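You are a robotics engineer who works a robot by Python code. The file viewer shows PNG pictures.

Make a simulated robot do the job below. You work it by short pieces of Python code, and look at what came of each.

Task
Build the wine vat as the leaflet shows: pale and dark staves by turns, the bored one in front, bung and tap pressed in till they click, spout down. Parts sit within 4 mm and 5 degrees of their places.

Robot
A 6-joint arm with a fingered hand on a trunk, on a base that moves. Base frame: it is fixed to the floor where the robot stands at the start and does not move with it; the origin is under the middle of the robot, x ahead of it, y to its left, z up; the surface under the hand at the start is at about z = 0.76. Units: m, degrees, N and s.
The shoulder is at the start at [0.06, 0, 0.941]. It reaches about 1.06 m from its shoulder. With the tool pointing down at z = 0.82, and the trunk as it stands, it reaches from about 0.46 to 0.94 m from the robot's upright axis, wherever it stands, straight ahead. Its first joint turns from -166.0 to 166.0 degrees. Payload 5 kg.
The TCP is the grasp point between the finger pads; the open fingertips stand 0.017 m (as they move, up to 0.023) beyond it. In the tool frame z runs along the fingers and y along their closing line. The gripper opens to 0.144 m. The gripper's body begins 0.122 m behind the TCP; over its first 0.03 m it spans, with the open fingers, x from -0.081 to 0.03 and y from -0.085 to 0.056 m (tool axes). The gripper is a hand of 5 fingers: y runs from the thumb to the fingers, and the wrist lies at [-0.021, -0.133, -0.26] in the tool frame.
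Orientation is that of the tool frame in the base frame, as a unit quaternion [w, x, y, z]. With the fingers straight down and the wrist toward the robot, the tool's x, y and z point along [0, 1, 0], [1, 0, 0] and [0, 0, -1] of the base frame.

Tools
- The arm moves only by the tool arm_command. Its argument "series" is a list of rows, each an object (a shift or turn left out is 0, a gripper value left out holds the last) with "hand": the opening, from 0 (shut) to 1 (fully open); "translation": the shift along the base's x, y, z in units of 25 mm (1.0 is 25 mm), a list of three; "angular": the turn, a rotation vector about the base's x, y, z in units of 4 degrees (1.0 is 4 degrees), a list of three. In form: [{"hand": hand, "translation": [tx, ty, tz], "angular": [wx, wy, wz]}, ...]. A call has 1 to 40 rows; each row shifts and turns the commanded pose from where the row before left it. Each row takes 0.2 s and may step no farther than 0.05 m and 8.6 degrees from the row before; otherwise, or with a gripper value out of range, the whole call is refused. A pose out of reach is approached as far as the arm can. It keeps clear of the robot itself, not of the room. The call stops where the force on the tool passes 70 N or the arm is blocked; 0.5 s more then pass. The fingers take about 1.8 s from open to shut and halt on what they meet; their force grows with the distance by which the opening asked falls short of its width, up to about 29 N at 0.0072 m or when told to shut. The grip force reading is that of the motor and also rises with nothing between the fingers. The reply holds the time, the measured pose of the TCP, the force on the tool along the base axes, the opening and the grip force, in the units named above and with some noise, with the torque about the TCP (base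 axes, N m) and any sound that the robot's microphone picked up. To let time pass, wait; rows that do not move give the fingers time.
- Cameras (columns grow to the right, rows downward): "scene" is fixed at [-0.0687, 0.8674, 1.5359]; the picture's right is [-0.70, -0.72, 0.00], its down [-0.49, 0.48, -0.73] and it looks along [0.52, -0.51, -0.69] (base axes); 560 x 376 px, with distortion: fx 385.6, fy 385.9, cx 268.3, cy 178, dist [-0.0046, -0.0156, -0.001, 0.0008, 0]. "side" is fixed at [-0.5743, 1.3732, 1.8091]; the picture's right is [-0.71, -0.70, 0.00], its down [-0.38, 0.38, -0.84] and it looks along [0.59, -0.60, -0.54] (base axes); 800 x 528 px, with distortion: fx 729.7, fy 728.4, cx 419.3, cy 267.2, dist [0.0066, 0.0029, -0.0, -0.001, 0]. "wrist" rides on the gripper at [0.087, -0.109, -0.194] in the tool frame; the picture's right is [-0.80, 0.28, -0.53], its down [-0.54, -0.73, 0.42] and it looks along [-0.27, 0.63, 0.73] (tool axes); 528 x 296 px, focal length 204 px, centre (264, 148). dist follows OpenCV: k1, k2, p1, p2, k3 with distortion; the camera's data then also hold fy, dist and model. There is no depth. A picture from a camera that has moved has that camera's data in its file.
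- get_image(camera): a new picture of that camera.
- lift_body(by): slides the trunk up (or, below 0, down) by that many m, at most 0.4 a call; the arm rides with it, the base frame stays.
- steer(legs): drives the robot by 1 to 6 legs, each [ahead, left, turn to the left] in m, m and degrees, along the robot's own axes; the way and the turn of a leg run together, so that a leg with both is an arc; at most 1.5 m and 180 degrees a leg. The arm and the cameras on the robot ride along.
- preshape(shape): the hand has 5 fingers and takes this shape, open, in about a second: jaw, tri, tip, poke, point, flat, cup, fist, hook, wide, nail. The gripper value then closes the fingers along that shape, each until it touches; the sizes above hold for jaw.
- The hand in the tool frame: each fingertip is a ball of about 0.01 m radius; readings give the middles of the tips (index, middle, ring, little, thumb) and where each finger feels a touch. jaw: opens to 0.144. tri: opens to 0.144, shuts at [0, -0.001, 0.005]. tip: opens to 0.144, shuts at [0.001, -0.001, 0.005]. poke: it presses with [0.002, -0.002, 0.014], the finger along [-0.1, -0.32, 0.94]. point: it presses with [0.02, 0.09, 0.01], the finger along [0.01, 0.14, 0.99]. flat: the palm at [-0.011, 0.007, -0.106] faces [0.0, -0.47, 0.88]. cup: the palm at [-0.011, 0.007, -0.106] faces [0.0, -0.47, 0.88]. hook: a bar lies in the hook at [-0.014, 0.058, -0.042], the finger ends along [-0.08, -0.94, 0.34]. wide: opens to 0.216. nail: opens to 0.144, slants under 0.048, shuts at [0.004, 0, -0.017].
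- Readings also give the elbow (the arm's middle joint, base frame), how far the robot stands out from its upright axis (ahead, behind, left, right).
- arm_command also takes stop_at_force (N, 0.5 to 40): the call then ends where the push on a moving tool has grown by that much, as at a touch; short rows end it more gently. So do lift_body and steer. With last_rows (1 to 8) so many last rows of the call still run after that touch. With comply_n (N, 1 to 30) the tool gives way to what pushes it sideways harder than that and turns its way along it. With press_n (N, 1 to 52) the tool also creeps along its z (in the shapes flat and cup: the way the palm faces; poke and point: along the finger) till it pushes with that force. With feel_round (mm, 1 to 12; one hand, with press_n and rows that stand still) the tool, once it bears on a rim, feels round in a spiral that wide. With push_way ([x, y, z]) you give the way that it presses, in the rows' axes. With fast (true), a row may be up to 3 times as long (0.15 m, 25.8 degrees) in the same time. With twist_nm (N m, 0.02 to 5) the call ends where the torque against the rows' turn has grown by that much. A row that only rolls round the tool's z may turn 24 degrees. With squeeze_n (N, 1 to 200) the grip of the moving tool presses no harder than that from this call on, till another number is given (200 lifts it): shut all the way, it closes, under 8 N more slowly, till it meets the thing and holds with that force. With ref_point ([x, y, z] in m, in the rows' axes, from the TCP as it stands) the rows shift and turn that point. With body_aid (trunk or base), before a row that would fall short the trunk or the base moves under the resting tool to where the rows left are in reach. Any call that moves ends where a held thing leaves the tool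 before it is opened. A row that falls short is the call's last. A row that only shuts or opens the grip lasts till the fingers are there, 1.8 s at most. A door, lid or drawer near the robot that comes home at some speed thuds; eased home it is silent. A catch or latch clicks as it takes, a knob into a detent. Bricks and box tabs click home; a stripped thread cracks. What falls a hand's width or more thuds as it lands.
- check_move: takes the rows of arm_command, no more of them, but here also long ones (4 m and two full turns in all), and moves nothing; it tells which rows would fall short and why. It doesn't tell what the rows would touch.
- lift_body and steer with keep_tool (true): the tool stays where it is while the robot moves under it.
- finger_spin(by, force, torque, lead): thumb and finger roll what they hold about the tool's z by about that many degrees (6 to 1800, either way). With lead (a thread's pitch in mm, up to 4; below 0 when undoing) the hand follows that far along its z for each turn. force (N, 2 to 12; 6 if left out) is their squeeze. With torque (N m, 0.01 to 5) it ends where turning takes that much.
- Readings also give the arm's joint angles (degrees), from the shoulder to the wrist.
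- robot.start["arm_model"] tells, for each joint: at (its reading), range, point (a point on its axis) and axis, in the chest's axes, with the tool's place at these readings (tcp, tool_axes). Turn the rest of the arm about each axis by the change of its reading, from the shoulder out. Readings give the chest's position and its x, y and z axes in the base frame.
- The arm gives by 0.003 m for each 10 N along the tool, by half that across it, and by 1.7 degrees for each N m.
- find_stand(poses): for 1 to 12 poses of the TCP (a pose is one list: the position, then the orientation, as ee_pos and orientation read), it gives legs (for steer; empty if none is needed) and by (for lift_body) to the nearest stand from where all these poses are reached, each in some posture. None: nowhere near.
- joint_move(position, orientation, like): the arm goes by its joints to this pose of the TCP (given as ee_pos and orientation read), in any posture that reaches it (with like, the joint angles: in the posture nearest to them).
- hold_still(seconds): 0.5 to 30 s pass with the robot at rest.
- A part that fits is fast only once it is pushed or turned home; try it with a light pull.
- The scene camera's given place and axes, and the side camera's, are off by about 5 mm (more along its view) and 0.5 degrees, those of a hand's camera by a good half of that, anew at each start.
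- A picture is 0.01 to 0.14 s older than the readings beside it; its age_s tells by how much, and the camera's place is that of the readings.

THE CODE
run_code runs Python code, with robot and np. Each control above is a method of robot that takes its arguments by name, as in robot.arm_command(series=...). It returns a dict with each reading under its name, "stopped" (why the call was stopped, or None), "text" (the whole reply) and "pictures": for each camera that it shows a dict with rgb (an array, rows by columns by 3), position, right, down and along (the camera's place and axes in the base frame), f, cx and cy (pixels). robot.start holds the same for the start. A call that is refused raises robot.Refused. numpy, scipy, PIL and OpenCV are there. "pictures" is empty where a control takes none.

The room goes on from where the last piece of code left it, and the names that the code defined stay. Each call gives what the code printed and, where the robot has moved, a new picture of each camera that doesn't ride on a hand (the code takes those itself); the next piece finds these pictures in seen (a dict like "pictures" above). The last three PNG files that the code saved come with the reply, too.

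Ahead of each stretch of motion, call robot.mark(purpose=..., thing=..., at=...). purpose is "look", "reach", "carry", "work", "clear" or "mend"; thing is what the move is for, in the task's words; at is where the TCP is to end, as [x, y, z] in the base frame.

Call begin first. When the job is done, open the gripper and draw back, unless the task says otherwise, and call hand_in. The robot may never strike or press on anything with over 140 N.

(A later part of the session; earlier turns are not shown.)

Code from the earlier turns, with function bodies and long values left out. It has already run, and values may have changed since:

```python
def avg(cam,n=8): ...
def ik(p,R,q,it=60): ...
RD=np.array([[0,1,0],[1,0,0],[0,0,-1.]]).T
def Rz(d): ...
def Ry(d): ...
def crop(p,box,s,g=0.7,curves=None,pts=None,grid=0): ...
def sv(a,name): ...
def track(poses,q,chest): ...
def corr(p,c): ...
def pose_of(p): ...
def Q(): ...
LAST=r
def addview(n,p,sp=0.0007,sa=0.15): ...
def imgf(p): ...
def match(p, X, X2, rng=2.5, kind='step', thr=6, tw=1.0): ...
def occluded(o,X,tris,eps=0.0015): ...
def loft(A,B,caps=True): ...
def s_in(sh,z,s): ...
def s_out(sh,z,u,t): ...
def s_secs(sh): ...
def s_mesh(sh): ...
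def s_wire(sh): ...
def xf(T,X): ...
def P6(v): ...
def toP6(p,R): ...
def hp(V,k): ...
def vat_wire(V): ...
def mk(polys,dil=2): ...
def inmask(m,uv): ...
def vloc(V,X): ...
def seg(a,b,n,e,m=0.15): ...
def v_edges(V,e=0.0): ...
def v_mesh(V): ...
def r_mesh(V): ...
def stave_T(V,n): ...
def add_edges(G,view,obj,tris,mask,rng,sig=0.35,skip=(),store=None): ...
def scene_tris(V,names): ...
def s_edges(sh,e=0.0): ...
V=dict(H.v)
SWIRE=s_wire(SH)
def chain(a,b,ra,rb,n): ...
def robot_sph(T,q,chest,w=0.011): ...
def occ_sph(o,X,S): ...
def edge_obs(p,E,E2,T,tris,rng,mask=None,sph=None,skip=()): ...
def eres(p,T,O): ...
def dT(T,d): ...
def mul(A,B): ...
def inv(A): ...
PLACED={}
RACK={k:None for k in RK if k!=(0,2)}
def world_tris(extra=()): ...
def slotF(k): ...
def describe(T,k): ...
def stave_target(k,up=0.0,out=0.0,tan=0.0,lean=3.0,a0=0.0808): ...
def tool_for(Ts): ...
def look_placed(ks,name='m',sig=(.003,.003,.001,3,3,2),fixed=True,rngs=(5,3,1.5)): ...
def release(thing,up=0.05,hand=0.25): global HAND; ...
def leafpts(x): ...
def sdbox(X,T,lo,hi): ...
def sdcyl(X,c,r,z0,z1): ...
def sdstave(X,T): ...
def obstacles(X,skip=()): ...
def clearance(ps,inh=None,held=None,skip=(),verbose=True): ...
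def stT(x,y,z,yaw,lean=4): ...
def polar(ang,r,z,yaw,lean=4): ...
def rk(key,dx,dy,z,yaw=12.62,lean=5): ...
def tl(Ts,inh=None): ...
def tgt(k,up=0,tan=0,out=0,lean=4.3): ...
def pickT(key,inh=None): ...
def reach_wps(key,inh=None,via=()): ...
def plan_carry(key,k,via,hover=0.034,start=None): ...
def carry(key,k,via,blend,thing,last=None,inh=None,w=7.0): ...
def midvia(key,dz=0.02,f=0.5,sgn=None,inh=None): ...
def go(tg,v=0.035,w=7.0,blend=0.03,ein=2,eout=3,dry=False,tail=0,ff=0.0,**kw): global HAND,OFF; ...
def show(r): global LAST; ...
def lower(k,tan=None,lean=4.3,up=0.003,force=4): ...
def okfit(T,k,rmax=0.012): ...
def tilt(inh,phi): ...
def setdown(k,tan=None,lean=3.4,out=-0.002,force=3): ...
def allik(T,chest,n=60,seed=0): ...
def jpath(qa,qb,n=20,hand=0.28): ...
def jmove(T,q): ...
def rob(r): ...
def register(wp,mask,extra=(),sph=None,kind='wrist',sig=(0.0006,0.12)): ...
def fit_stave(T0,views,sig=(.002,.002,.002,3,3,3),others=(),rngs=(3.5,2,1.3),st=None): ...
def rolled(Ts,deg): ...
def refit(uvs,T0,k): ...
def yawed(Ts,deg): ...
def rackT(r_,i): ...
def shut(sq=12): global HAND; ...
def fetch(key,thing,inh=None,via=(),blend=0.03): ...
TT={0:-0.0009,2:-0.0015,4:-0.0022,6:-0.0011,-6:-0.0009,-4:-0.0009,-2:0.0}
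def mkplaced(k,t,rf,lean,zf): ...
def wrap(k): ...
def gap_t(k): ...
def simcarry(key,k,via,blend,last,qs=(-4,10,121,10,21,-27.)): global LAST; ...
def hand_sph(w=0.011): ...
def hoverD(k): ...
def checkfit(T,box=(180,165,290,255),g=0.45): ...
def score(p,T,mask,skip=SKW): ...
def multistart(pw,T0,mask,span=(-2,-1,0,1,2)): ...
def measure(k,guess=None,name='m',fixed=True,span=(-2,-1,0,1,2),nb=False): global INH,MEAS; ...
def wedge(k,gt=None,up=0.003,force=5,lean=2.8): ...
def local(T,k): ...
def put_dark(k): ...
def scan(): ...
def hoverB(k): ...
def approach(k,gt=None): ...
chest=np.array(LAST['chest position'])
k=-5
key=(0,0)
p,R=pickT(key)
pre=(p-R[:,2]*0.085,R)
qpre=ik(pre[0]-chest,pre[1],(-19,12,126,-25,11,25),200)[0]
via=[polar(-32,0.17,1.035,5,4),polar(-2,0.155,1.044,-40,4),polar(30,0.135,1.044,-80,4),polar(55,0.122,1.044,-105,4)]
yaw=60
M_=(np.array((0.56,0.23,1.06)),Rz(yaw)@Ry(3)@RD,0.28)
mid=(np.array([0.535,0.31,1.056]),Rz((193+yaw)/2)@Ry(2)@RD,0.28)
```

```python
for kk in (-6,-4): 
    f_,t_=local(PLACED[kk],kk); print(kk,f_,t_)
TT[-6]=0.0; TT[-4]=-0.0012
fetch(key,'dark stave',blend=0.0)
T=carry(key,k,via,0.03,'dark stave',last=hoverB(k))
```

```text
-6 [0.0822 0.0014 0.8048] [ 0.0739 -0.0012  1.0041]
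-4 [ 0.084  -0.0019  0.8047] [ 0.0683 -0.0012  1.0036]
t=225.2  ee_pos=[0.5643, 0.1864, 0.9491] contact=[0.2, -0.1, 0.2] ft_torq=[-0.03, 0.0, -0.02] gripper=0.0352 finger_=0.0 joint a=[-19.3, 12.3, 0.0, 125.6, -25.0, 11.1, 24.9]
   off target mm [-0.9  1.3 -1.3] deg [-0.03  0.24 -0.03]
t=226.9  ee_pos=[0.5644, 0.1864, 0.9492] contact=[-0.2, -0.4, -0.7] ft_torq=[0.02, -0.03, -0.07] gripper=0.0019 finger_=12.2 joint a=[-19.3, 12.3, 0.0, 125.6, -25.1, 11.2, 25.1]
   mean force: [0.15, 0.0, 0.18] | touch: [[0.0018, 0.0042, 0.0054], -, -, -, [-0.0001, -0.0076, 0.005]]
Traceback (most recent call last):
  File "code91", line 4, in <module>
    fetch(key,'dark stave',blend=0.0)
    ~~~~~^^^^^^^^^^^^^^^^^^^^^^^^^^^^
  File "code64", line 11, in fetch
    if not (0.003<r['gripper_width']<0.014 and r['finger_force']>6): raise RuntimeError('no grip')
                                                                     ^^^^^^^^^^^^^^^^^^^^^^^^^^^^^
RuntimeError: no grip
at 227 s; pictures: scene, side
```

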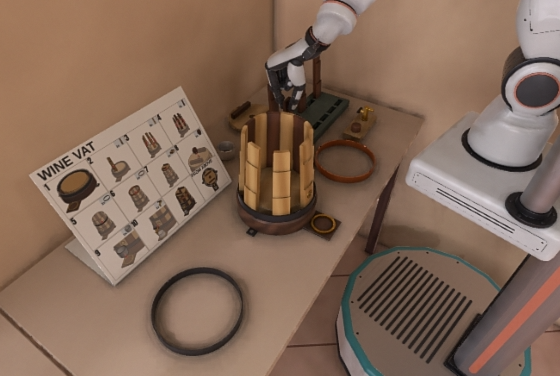

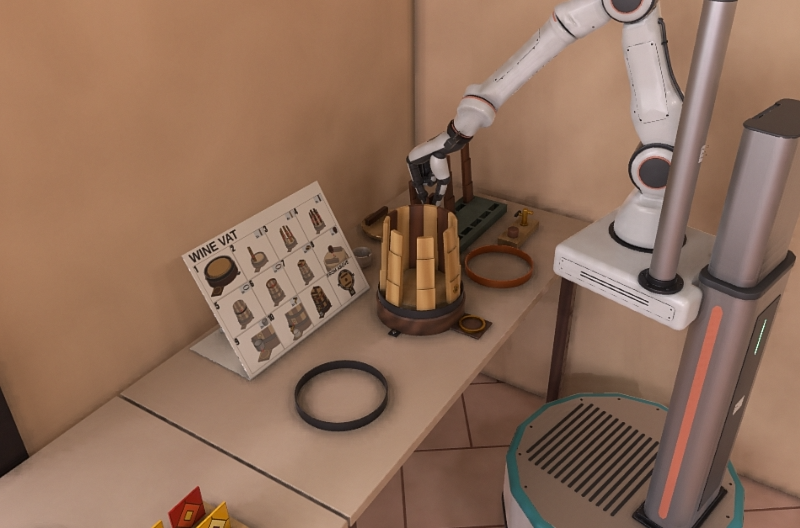

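```python
print(LAST['text'])
wp=avg('wrist',4);Tt=pose_of(wp);pw=corr(wp,V['wrist'])
sv(crop(pw,(160,130,310,270),6,0.5,[(xf(rackT(0,0),c),(0,255,0)) for c in SWIRE[:4]]),'m.png')
```

```text
clock: 226.9
ee_pos: [0.5644, 0.1864, 0.9492]
orientation: [-0.021, 0.626, 0.779, -0.024]
contact_force: [-0.2, -0.4, -0.7]
mean force: [0.15, 0.0, 0.18]
ft_torque: [0.02, -0.03, -0.07]
gripper_width: 0.0019
finger_force: 12.2
shape: tip
fingertips: [[0.0017, 0.0103, 0.0068], [-0.0119, -0.0062, -0.0745], [-0.0356, -0.01, -0.0844], [-0.0508, -0.0106, -0.0944], [-0.0001, -0.0173, 0.0047]]
touch: [[0.0018, 0.0042, 0.0054], -, -, -, [-0.0001, -0.0076, 0.005]]
joint angles: [-19.3, 12.3, 0.0, 125.6, -25.1, 11.2, 25.1]
elbow: [0.1649, 0.0368, 1.4994]
joints allow a turn about the tool's z of: [0.0, 0.0]
trunk travel left (down, up): [-0.568, 0.022]
robot x, y, heading: [-0.0006, -0.0022, -0.2]
stands out: [0.637, 0.319, 0.319, 0.319]
chest position: [0.0018, -0.0, 1.1591]
chest axes: [[1.0, 0.0, -0.0009], [0.0, 1.0, -0.0009], [0.0009, 0.0009, 1.0]]
at 227 s; pictures: m.png
```

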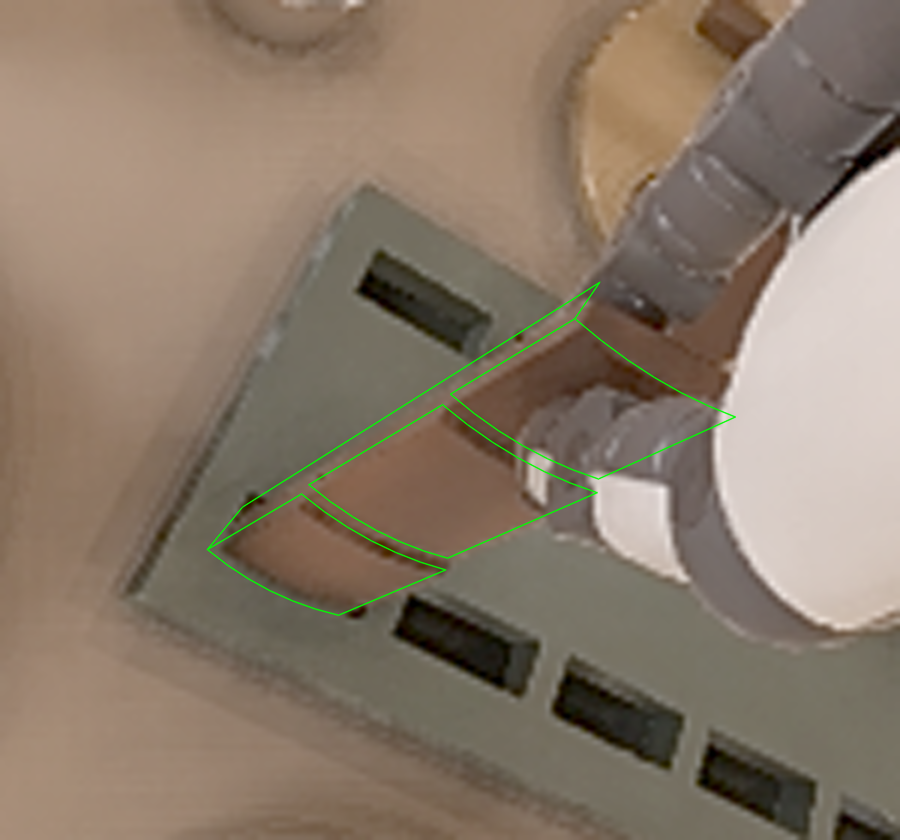

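```python
RACK.pop(key)
def fetch(key,thing,inh=None,via=(),blend=0.03):
    T=pickT(key,inh)
    robot.mark(purpose='reach',thing=thing,at=[float(x) for x in T[0]])
    r=go(reach_wps(key,inh,via),blend=blend)
    if r['stopped']: raise RuntimeError('stopped')
    r=shut(); ft=r['fingertips']; w=ft[0][1]-ft[4][1]-0.02
    if not (0.004<w<0.014 and r['finger_force']>6): raise RuntimeError('no grip')
    RACK.pop(key)
T=carry(key,k,via,0.03,'dark stave',last=hoverB(k))
```

```text
t=233.0  ee_pos=[0.4806, 0.4345, 1.0264] contact=[-0.3, 0.1, -0.8] ft_torq=[0.02, -0.01, 0.05] gripper=0.0016 finger_=12.1 joint a=[-50.5, 55.5, 0.0, 45.0, -73.3, 153.8, 101.4]
   touch: [[0.0023, 0.003, 0.0058], -, -, -, [0.0012, -0.0076, 0.0051]]
   off target mm [ 1.3 -1.2 -0.1] deg [-0.12 -0.    0.05]
k=-5 top(r,t,z)=(94.0,1.6,1042.0) foot=(104.8,1.5,842.8) r@24=103.6 yaw 3.0 lean 3.1 roll 0.1 [(92, 0.33), (109, 0.32), (105, 0.3)] corr [-0.3 -0.6 -0.3] [-0.04 -0.02 -0.06] score 97 72
   in hand [ 4.3 -0.2 14.9  4.1  2.7  0. ]
at 233 s; pictures: scene, side, m.png
```

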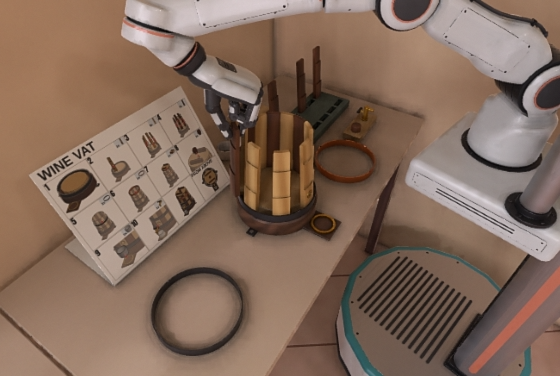

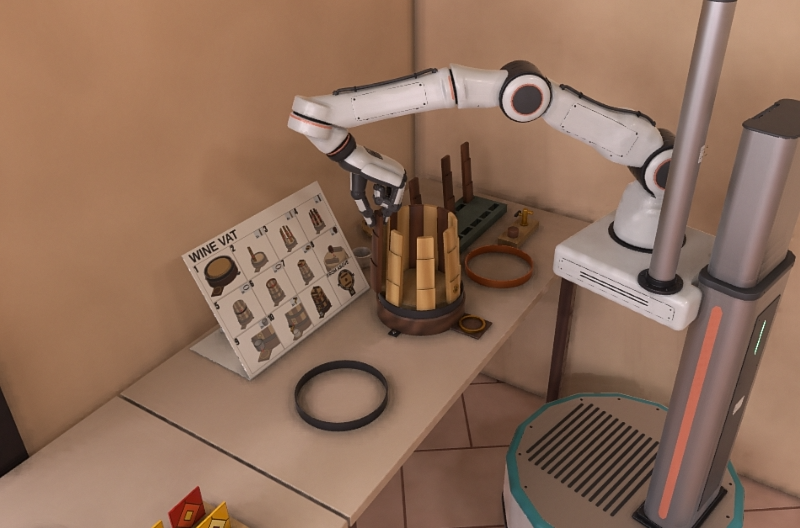

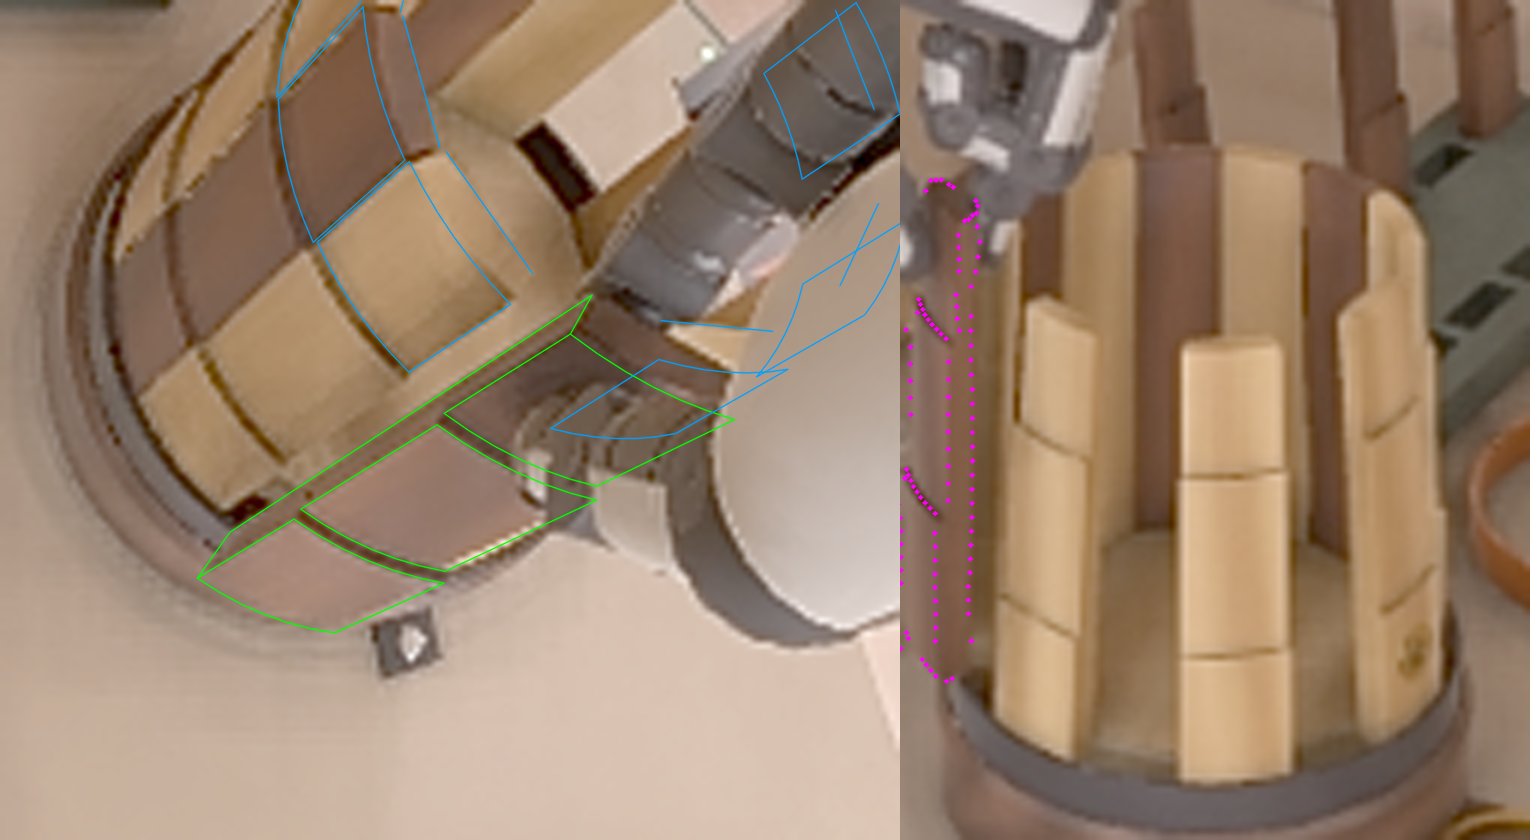

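```python
T=put_dark(k)
```

```text
t=234.3  ee_pos=[0.4745, 0.4263, 1.0184] contact=[-0.3, -0.1, -0.9] ft_torq=[0.02, -0.03, -0.03] gripper=0.0016 finger_=12.5 joint a=[-50.0, 55.3, 0.0, 47.2, -71.2, 153.1, 105.0]
   touch: [[0.0024, 0.0029, 0.0063], -, -, -, [0.0009, -0.0082, 0.005]]
   off target mm [ 0.7 -1.2 -0.3] deg [-0.13 -0.06 -0.16]
k=-5 top(r,t,z)=(83.6,-0.2,1033.4) foot=(90.4,1.5,834.0) r@24=89.6 yaw 0.7 lean 1.9 roll 0.5 [(93, 0.31), (108, 0.25), (106, 0.29)] corr [-0.2  0.3 -0.1] [ 0.11 -0.05 -0.08] score 99 99
   in hand [ 4.4 -0.1 15.   5.1  2.8  0.5]
   nb k=-6 top(r,t,z)=(73.1,-0.9,1003.3) foot=(82.6,-0.8,804.1) r@24=81.5 yaw -1.3 lean 2.7 roll -0.0 [(75, 0.15), (15, 0.68), (19, 0.15)]
   nb k=-4 top(r,t,z)=(67.6,-0.7,1002.8) foot=(82.3,0.3,803.8) r@24=80.6 yaw -0.8 lean 4.2 roll 0.2 [(14, 0.16), (110, 0.3), (116, 0.28)]
t=236.8 STOP:stopped in row 9: the force on the tool changed by as much as was aske ee_pos=[0.472, 0.4164, 0.988] contact=[-0.6, 0.0, 0.7] ft_torq=[0.01, 0.0, 0.0] gripper=0.0015 finger_=11.7 joint a=[-49.5, 53.8, 0.0, 53.8, -60.5, 140.8, 115.8]
   touch: [[0.0016, 0.0028, 0.0052], -, -, -, [0.002, -0.0078, 0.0045]]
   off target mm [0.4 0.8 3.6] deg [-0.25 -0.1  -0.25]
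k=-5 top(r,t,z)=(72.8,0.0,1002.5) foot=(82.2,-0.6,803.2) r@24=81.1 yaw 0.8 lean 2.7 roll -0.1 [(60, 0.31), (79, 0.3), (72, 0.28)] corr [-0.4 -0.2 -0.1] [ 0.01 -0.01 -0.05] score 80 80
   in hand [ 5.2  0.1 13.6  6.   3.   0.1]
   nb k=-6 top(r,t,z)=(73.3,-0.8,1003.1) foot=(82.6,-0.9,803.8) r@24=81.5 yaw -0.8 lean 2.7 roll -0.1 [(69, 0.17), (31, 0.47), (25, 0.5)]
   nb k=-4 top(r,t,z)=(72.8,-0.0,1002.8) foot=(82.4,-0.1,803.5) r@24=81.3 yaw -1.1 lean 2.8 roll -0.1 [(34, 0.27), (113, 0.23), (113, 0.18)]
at 237 s; pictures: scene, side, m0.png, m.png
```

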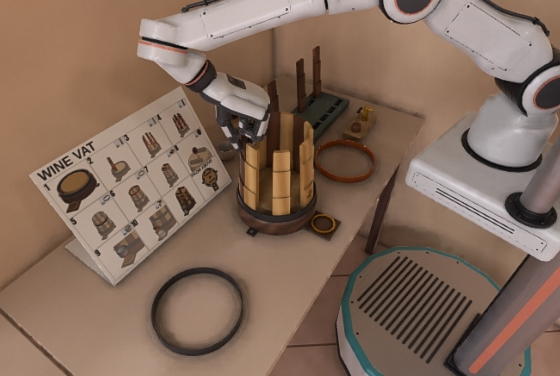

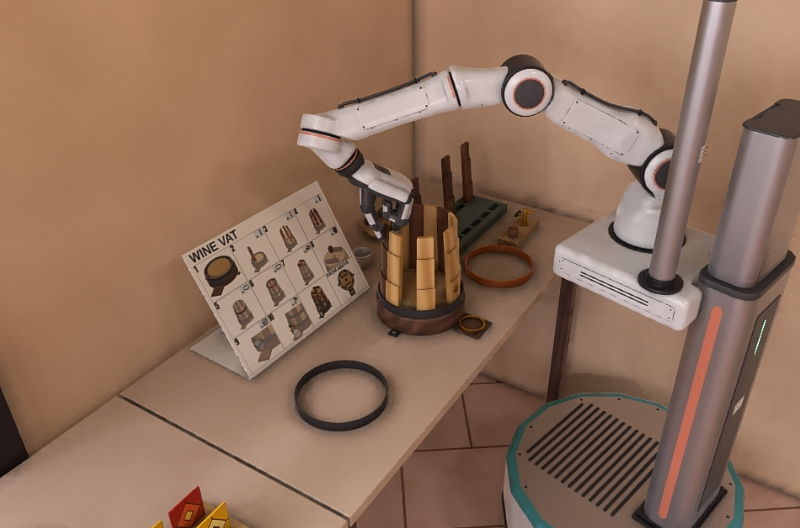

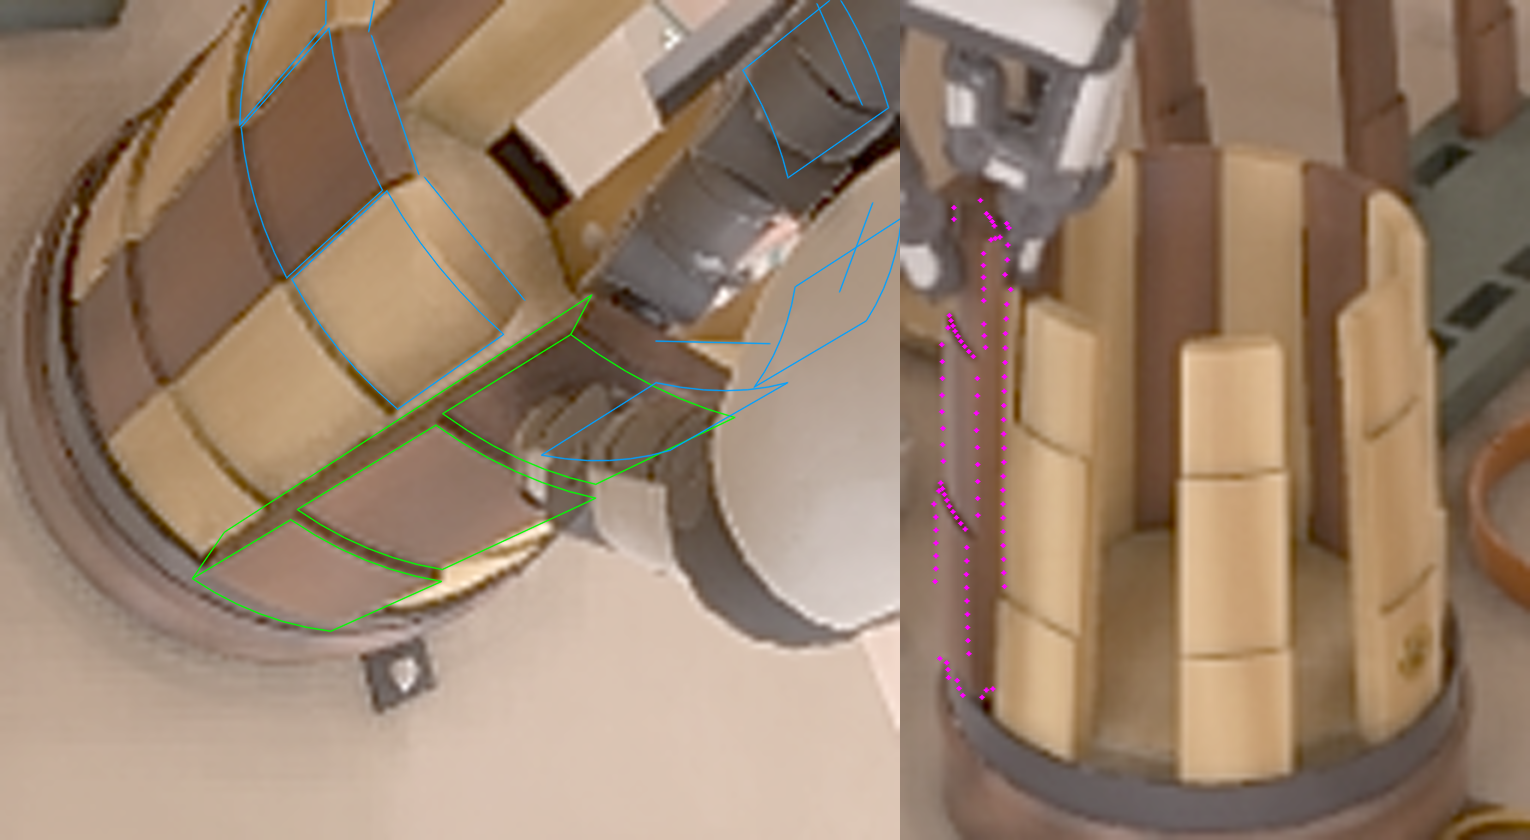

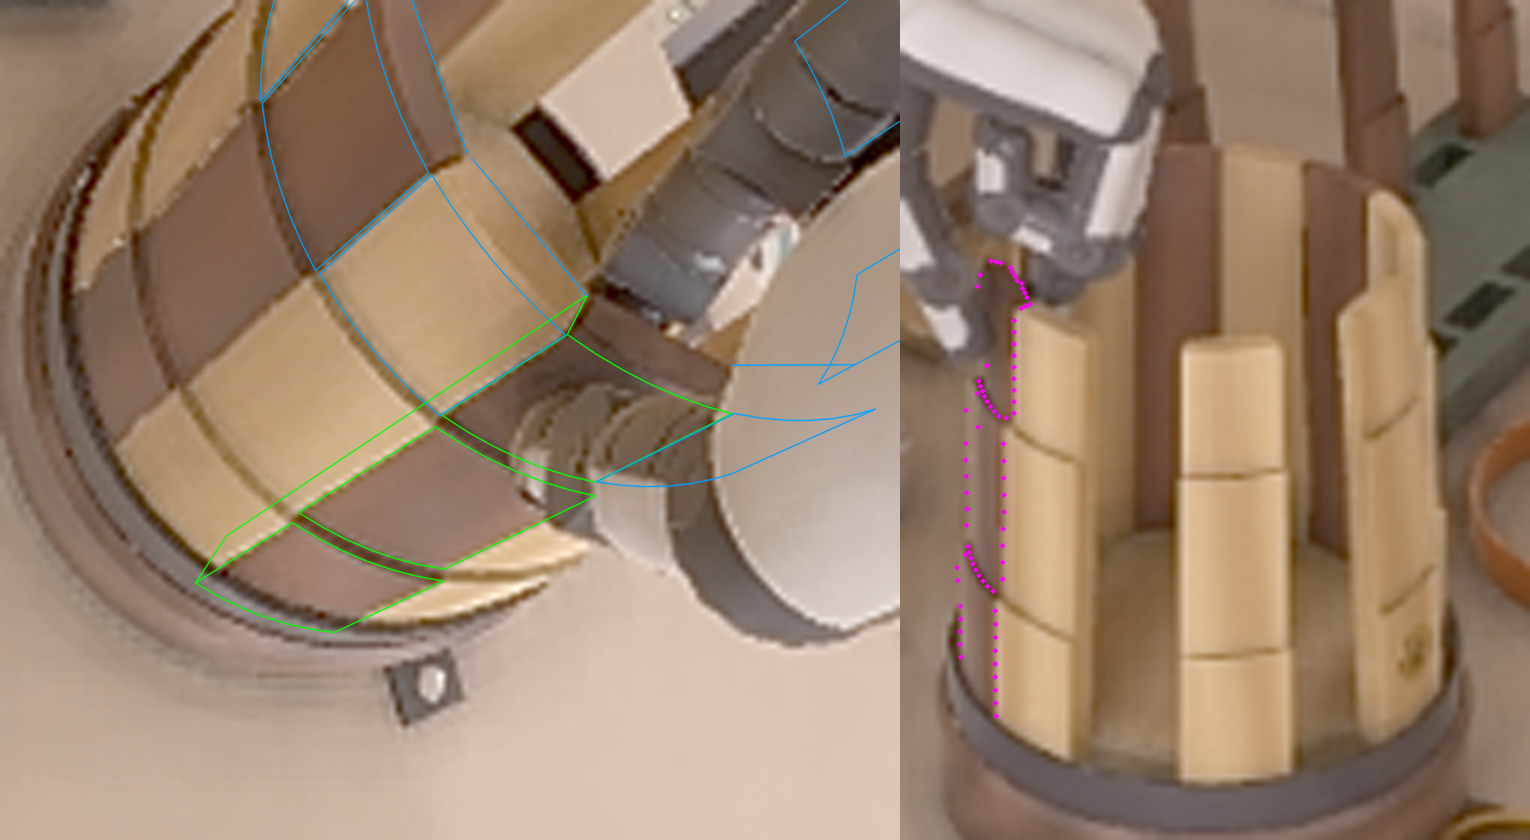

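```python
release('dark stave'); PLACED[k]=T
look_placed([-5,-4,-2,0],sig=(.002,.002,.001,1.5,1.5,1),rngs=(2.5,1.5))
key=(1,1);k=-3
v0=midvia(key,0.012,0.4,sgn=-1)
ps=go(reach_wps(key,via=v0),blend=0.04,dry=True);clearance(ps)
via=[rk(key,-0.045,0.01,1.026,8,5),polar(-20,0.175,1.04,-5,4),polar(10,0.152,1.044,-20,4),polar(45,0.145,1.044,-40,4),polar(80,0.13,1.044,-55,4),polar(108,0.122,1.044,-62,3.5)]
bl=[0.015,0.03,0.03,0.03,0.03,0.03,0.02]
simcarry(key,k,via,bl,hoverB(k),qs=(-12,23,110,-2,15,-7))
```

```text
t=239.3  ee_pos=[0.4711, 0.4168, 1.0395] contact=[0.6, 0.0, -0.2] ft_torq=[0.01, -0.01, -0.02] gripper=0.0348 finger_=0.2 joint a=[-49.5, 51.5, 0.0, 50.5, -70.2, 152.6, 105.5]
k=-5 top(r,t,z)=(72.5,-0.4,1002.4) foot=(82.2,-1.0,803.2) r@24=81.0 yaw 0.1 lean 2.8 roll -0.2 [(66, 0.35), (87, 0.4), (87, 0.39)]
k=-4 top(r,t,z)=(73.4,-0.8,1003.3) foot=(82.3,0.0,804.0) r@24=81.2 yaw -1.2 lean 2.5 roll 0.2 [(45, 0.39), (116, 0.19), (116, 0.13)]
k=-2 top(r,t,z)=(67.0,0.2,1002.8) foot=(83.7,0.0,804.0) r@24=81.8 yaw 0.4 lean 4.8 roll -0.0 [(27, 0.37), (87, 0.21), (87, 0.16)]
k=0 top(r,t,z)=(66.8,-1.1,1002.8) foot=(82.8,-0.9,803.9) r@24=80.9 yaw 0.1 lean 4.6 roll 0.1 [(20, 0.11), (110, 0.29), (107, 0.32)]
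n=24 err=0.0000 minsv=0.034 margin=11 maxstep=19 end=[-11.  23. 110.  -1.  16.  -7.]
p-5:26 p-5:25 p-6:23 p-6:23 p-6:24 p-6:26 p7:28 p7:29 p6:30 p6:32 p6:36 p5:41 p5:48 p5:60 p5:73 r11:78 r11:70 r11:64 r11:60 r11:58 r11:51 r11:26 r11:10 r11:9 r11:8
n=20 err=0.0000 minsv=0.035 margin=31 maxstep=19 end=[-64.  32.  85. -61. 107. 103.]
r14:91/rack:-17 r14:95/rack:-10 r14:103/rack:6 r14:116/rack:27 r14:131/rack:40 p4:116/rack:46 p4:93/rack:49 p5:73/rack:52 p5:55/vat:42 p6:45/p6:31 p6:39/p6:19 p7:39/p7:12 p-6:39/p-6:9 p-6:44/p-6:14 p-6:45/p-5:22 p-5:38/p-5:21 p-4:30/p-4:27 p-4:26/p-4:27 p-4:19/vat:28 p-4:15/p-4:13 p-4:15/p-2:7
at 239 s; pictures: scene, side, m.png
```

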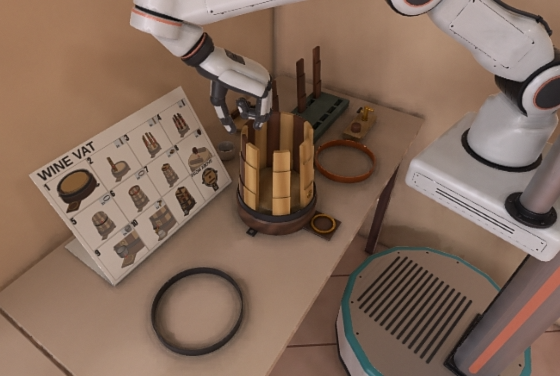

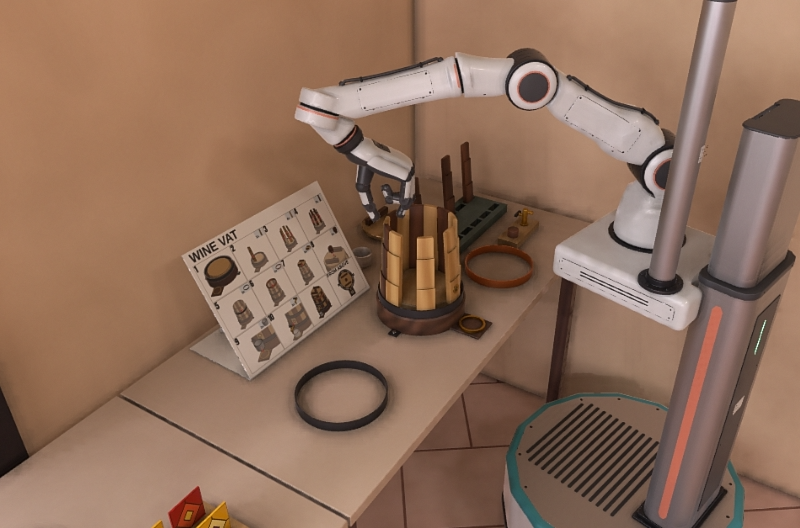

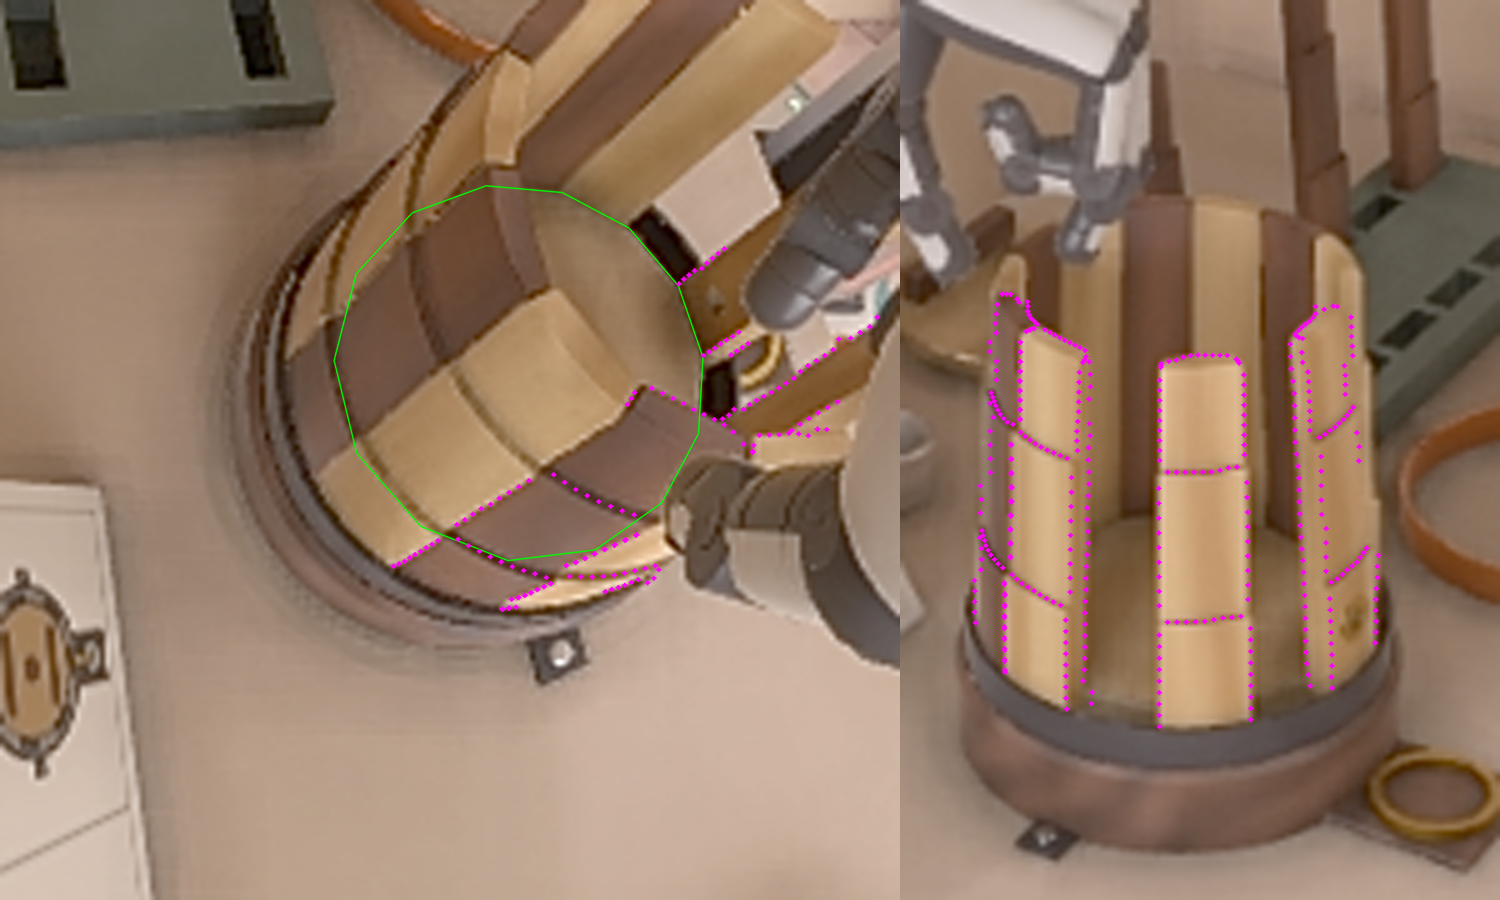

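```python
TT[-4]=-0.0005;TT[-2]=0.0001;TT[0]=-0.001
via=[rk(key,-0.045,0.01,1.026,8,5),polar(-20,0.18,1.04,-5,4),polar(10,0.165,1.044,-20,3),polar(45,0.155,1.044,-40,3),polar(80,0.137,1.044,-55,3.5),polar(108,0.124,1.044,-62,3.5)]
simcarry(key,k,via,bl,hoverB(k),qs=(-12,23,110,-2,15,-7))
fetch(key,'dark stave',via=v0,blend=0.04)
T=carry(key,k,via,bl,'dark stave',last=hoverB(k))
```

```text
n=20 err=0.0000 minsv=0.035 margin=31 maxstep=18 end=[-64.  32.  85. -61. 107. 103.]
r14:91/rack:-17 r14:95/rack:-9 r14:104/rack:7 r14:116/rack:28 r14:132/rack:40 p4:115/rack:46 p4:92/rack:50 p5:73/rack:53 p5:58/vat:45 p6:50/p6:38 p6:49/p7:30 p7:50/p7:25 p-6:50/p-6:22 p-6:53/p-6:25 p-6:51/p-5:30 p-5:45/p-5:27 p-4:35/p-4:32 p-4:28/p-4:31 p-4:20/vat:29 p-4:15/p-4:13 p-4:15/p-4:7
t=244.7  ee_pos=[0.6585, 0.1484, 0.9482] contact=[-0.6, -0.5, 0.8] ft_torq=[0.01, 0.01, -0.02] gripper=0.036 finger_=0.0 joint a=[-11.7, 22.6, 0.0, 110.7, -2.2, 15.2, -6.1]
   off target mm [-1.9 -0.2 -2.1] deg [-0.1   0.04  0.12]
t=246.9  ee_pos=[0.6586, 0.1488, 0.9497] contact=[0.0, 0.5, 0.3] ft_torq=[-0.04, -0.02, -0.02] gripper=0.0061 finger_=12.2 joint a=[-11.8, 22.7, 0.0, 110.5, -2.6, 15.3, -5.7]
   mean force: [-0.11, -0.08, 0.04] | touch: [[0.0018, 0.0024, 0.0069], -, -, -, [-0.0003, -0.0099, 0.0045]]
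t=252.0  ee_pos=[0.3968, 0.4381, 1.0273] contact=[0.1, -0.7, -0.8] ft_torq=[-0.02, 0.01, 0.03] gripper=0.0045 finger_=11.9 joint a=[-64.3, 32.0, 0.0, 84.5, -61.5, 107.7, 102.2]
   touch: [[0.0017, 0.0026, 0.0059], -, -, -, [0.0008, -0.0085, 0.0049]]
   off target mm [2.2 2.5 0.8] deg [0.12 0.15 0.05]
k=-3 top(r,t,z)=(94.9,3.3,1041.9) foot=(109.6,5.1,842.9) r@24=107.9 yaw 0.8 lean 4.2 roll 0.6 [(90, 0.27), (112, 0.37), (106, 0.28)] corr [ 0.   0.  -0.2] [ 0.03 -0.04 -0.12] score 92 91
   in hand [ 5.7  0.6 14.2  2.1  3.5  0.6]
at 252 s; pictures: scene, side, m.png
```

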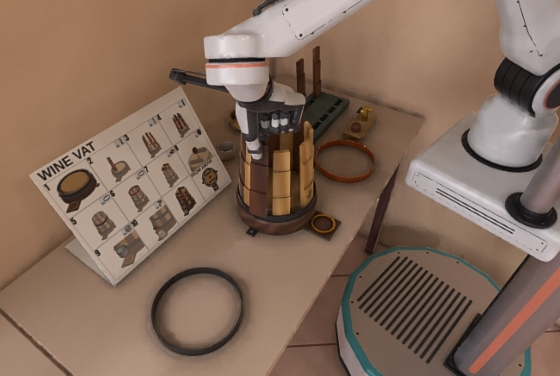

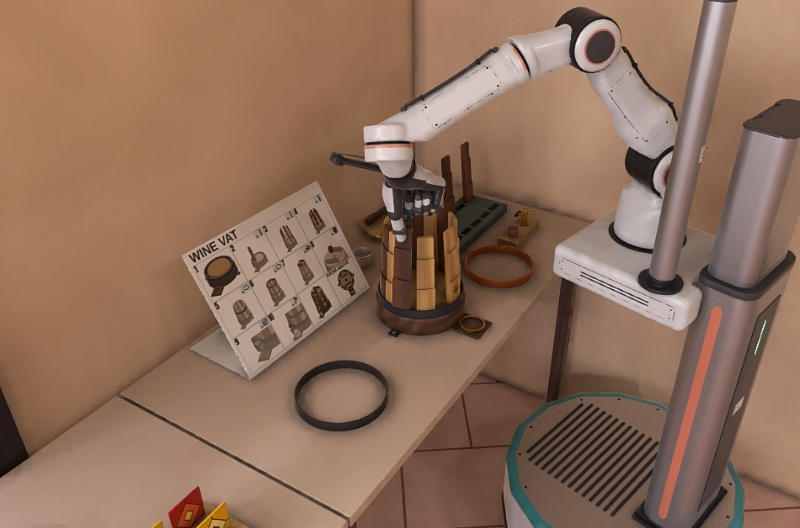

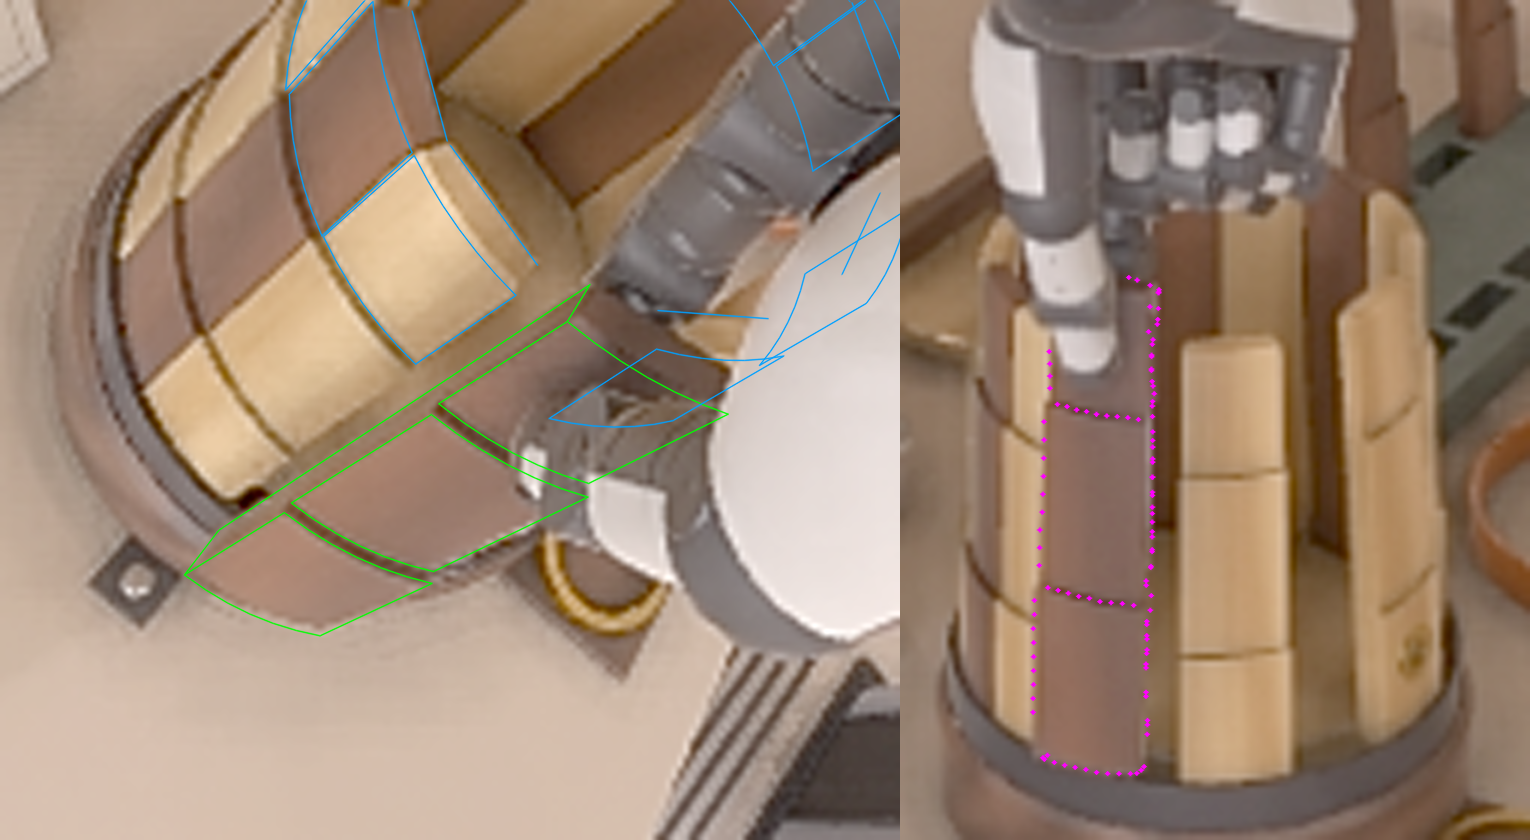

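```python
T=put_dark(k)
```

```text
t=253.3  ee_pos=[0.398, 0.4242, 1.0192] contact=[0.1, -0.3, -1.3] ft_torq=[-0.04, 0.01, -0.01] gripper=0.0043 finger_=12.2 joint a=[-64.3, 32.7, 0.0, 85.4, -63.3, 109.1, 102.6]
   touch: [[0.0022, 0.0031, 0.0064], -, -, -, [0.0014, -0.0073, 0.0043]]
   off target mm [-0.5  1.2  0.8] deg [ 0.02 -0.1  -0.01]
k=-3 top(r,t,z)=(84.1,-1.6,1035.2) foot=(90.9,-1.7,835.8) r@24=90.1 yaw -0.7 lean 2.0 roll -0.0 [(91, 0.26), (108, 0.43), (100, 0.5)] corr [0.6 0.3 0.2] [ 0.   -0.19 -0.07] score 97 96
   in hand [ 6.   0.3 14.   1.4  3.8  0.6]
   nb k=-4 top(r,t,z)=(73.1,-0.4,1003.2) foot=(83.0,-0.9,803.9) r@24=81.8 yaw -1.4 lean 2.8 roll -0.2 [(77, 0.19), (51, 0.17), (45, 0.12)]
   nb k=-2 top(r,t,z)=(66.2,-0.2,1002.4) foot=(83.9,0.2,803.7) r@24=81.8 yaw 1.0 lean 5.1 roll 0.2 [(14, 0.23), (87, 0.22), (87, 0.27)]
t=255.9 STOP:stopped in row 9: the force on the tool changed by as much as was aske ee_pos=[0.4027, 0.4167, 0.9888] contact=[0.2, -0.1, 1.1] ft_torq=[0.03, 0.0, 0.0] gripper=0.0048 finger_=12.4 joint a=[-63.5, 33.6, 0.0, 88.7, -60.7, 102.5, 106.4]
   touch: [[0.0016, 0.0014, 0.0064], -, -, -, [0.0016, -0.0087, 0.0043]]
   off target mm [-1.7 -1.3  1.4] deg [-0.23 -0.25  0.27]
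k=-3 top(r,t,z)=(74.7,-0.8,1002.4) foot=(82.1,1.0,803.1) r@24=81.2 yaw 1.2 lean 2.1 roll 0.6 [(58, 0.45), (70, 0.34), (70, 0.29)] corr [-0.4 -0.5 -1. ] [ 0.07 -0.01  0.  ] score 84 84
   in hand [ 5.  -0.1 14.8  2.2  3.3  1. ]
   nb k=-4 top(r,t,z)=(73.6,-0.7,1003.3) foot=(82.6,-0.7,804.0) r@24=81.5 yaw -1.6 lean 2.6 roll -0.1 [(68, 0.14), (70, 0.21), (65, 0.2)]
   nb k=-2 top(r,t,z)=(71.2,-0.1,1002.2) foot=(83.0,0.0,803.1) r@24=81.6 yaw 0.4 lean 3.4 roll 0.1 [(30, 0.31), (83, 0.18), (87, 0.17)]
at 256 s; pictures: scene, side, m0.png, m.png
```

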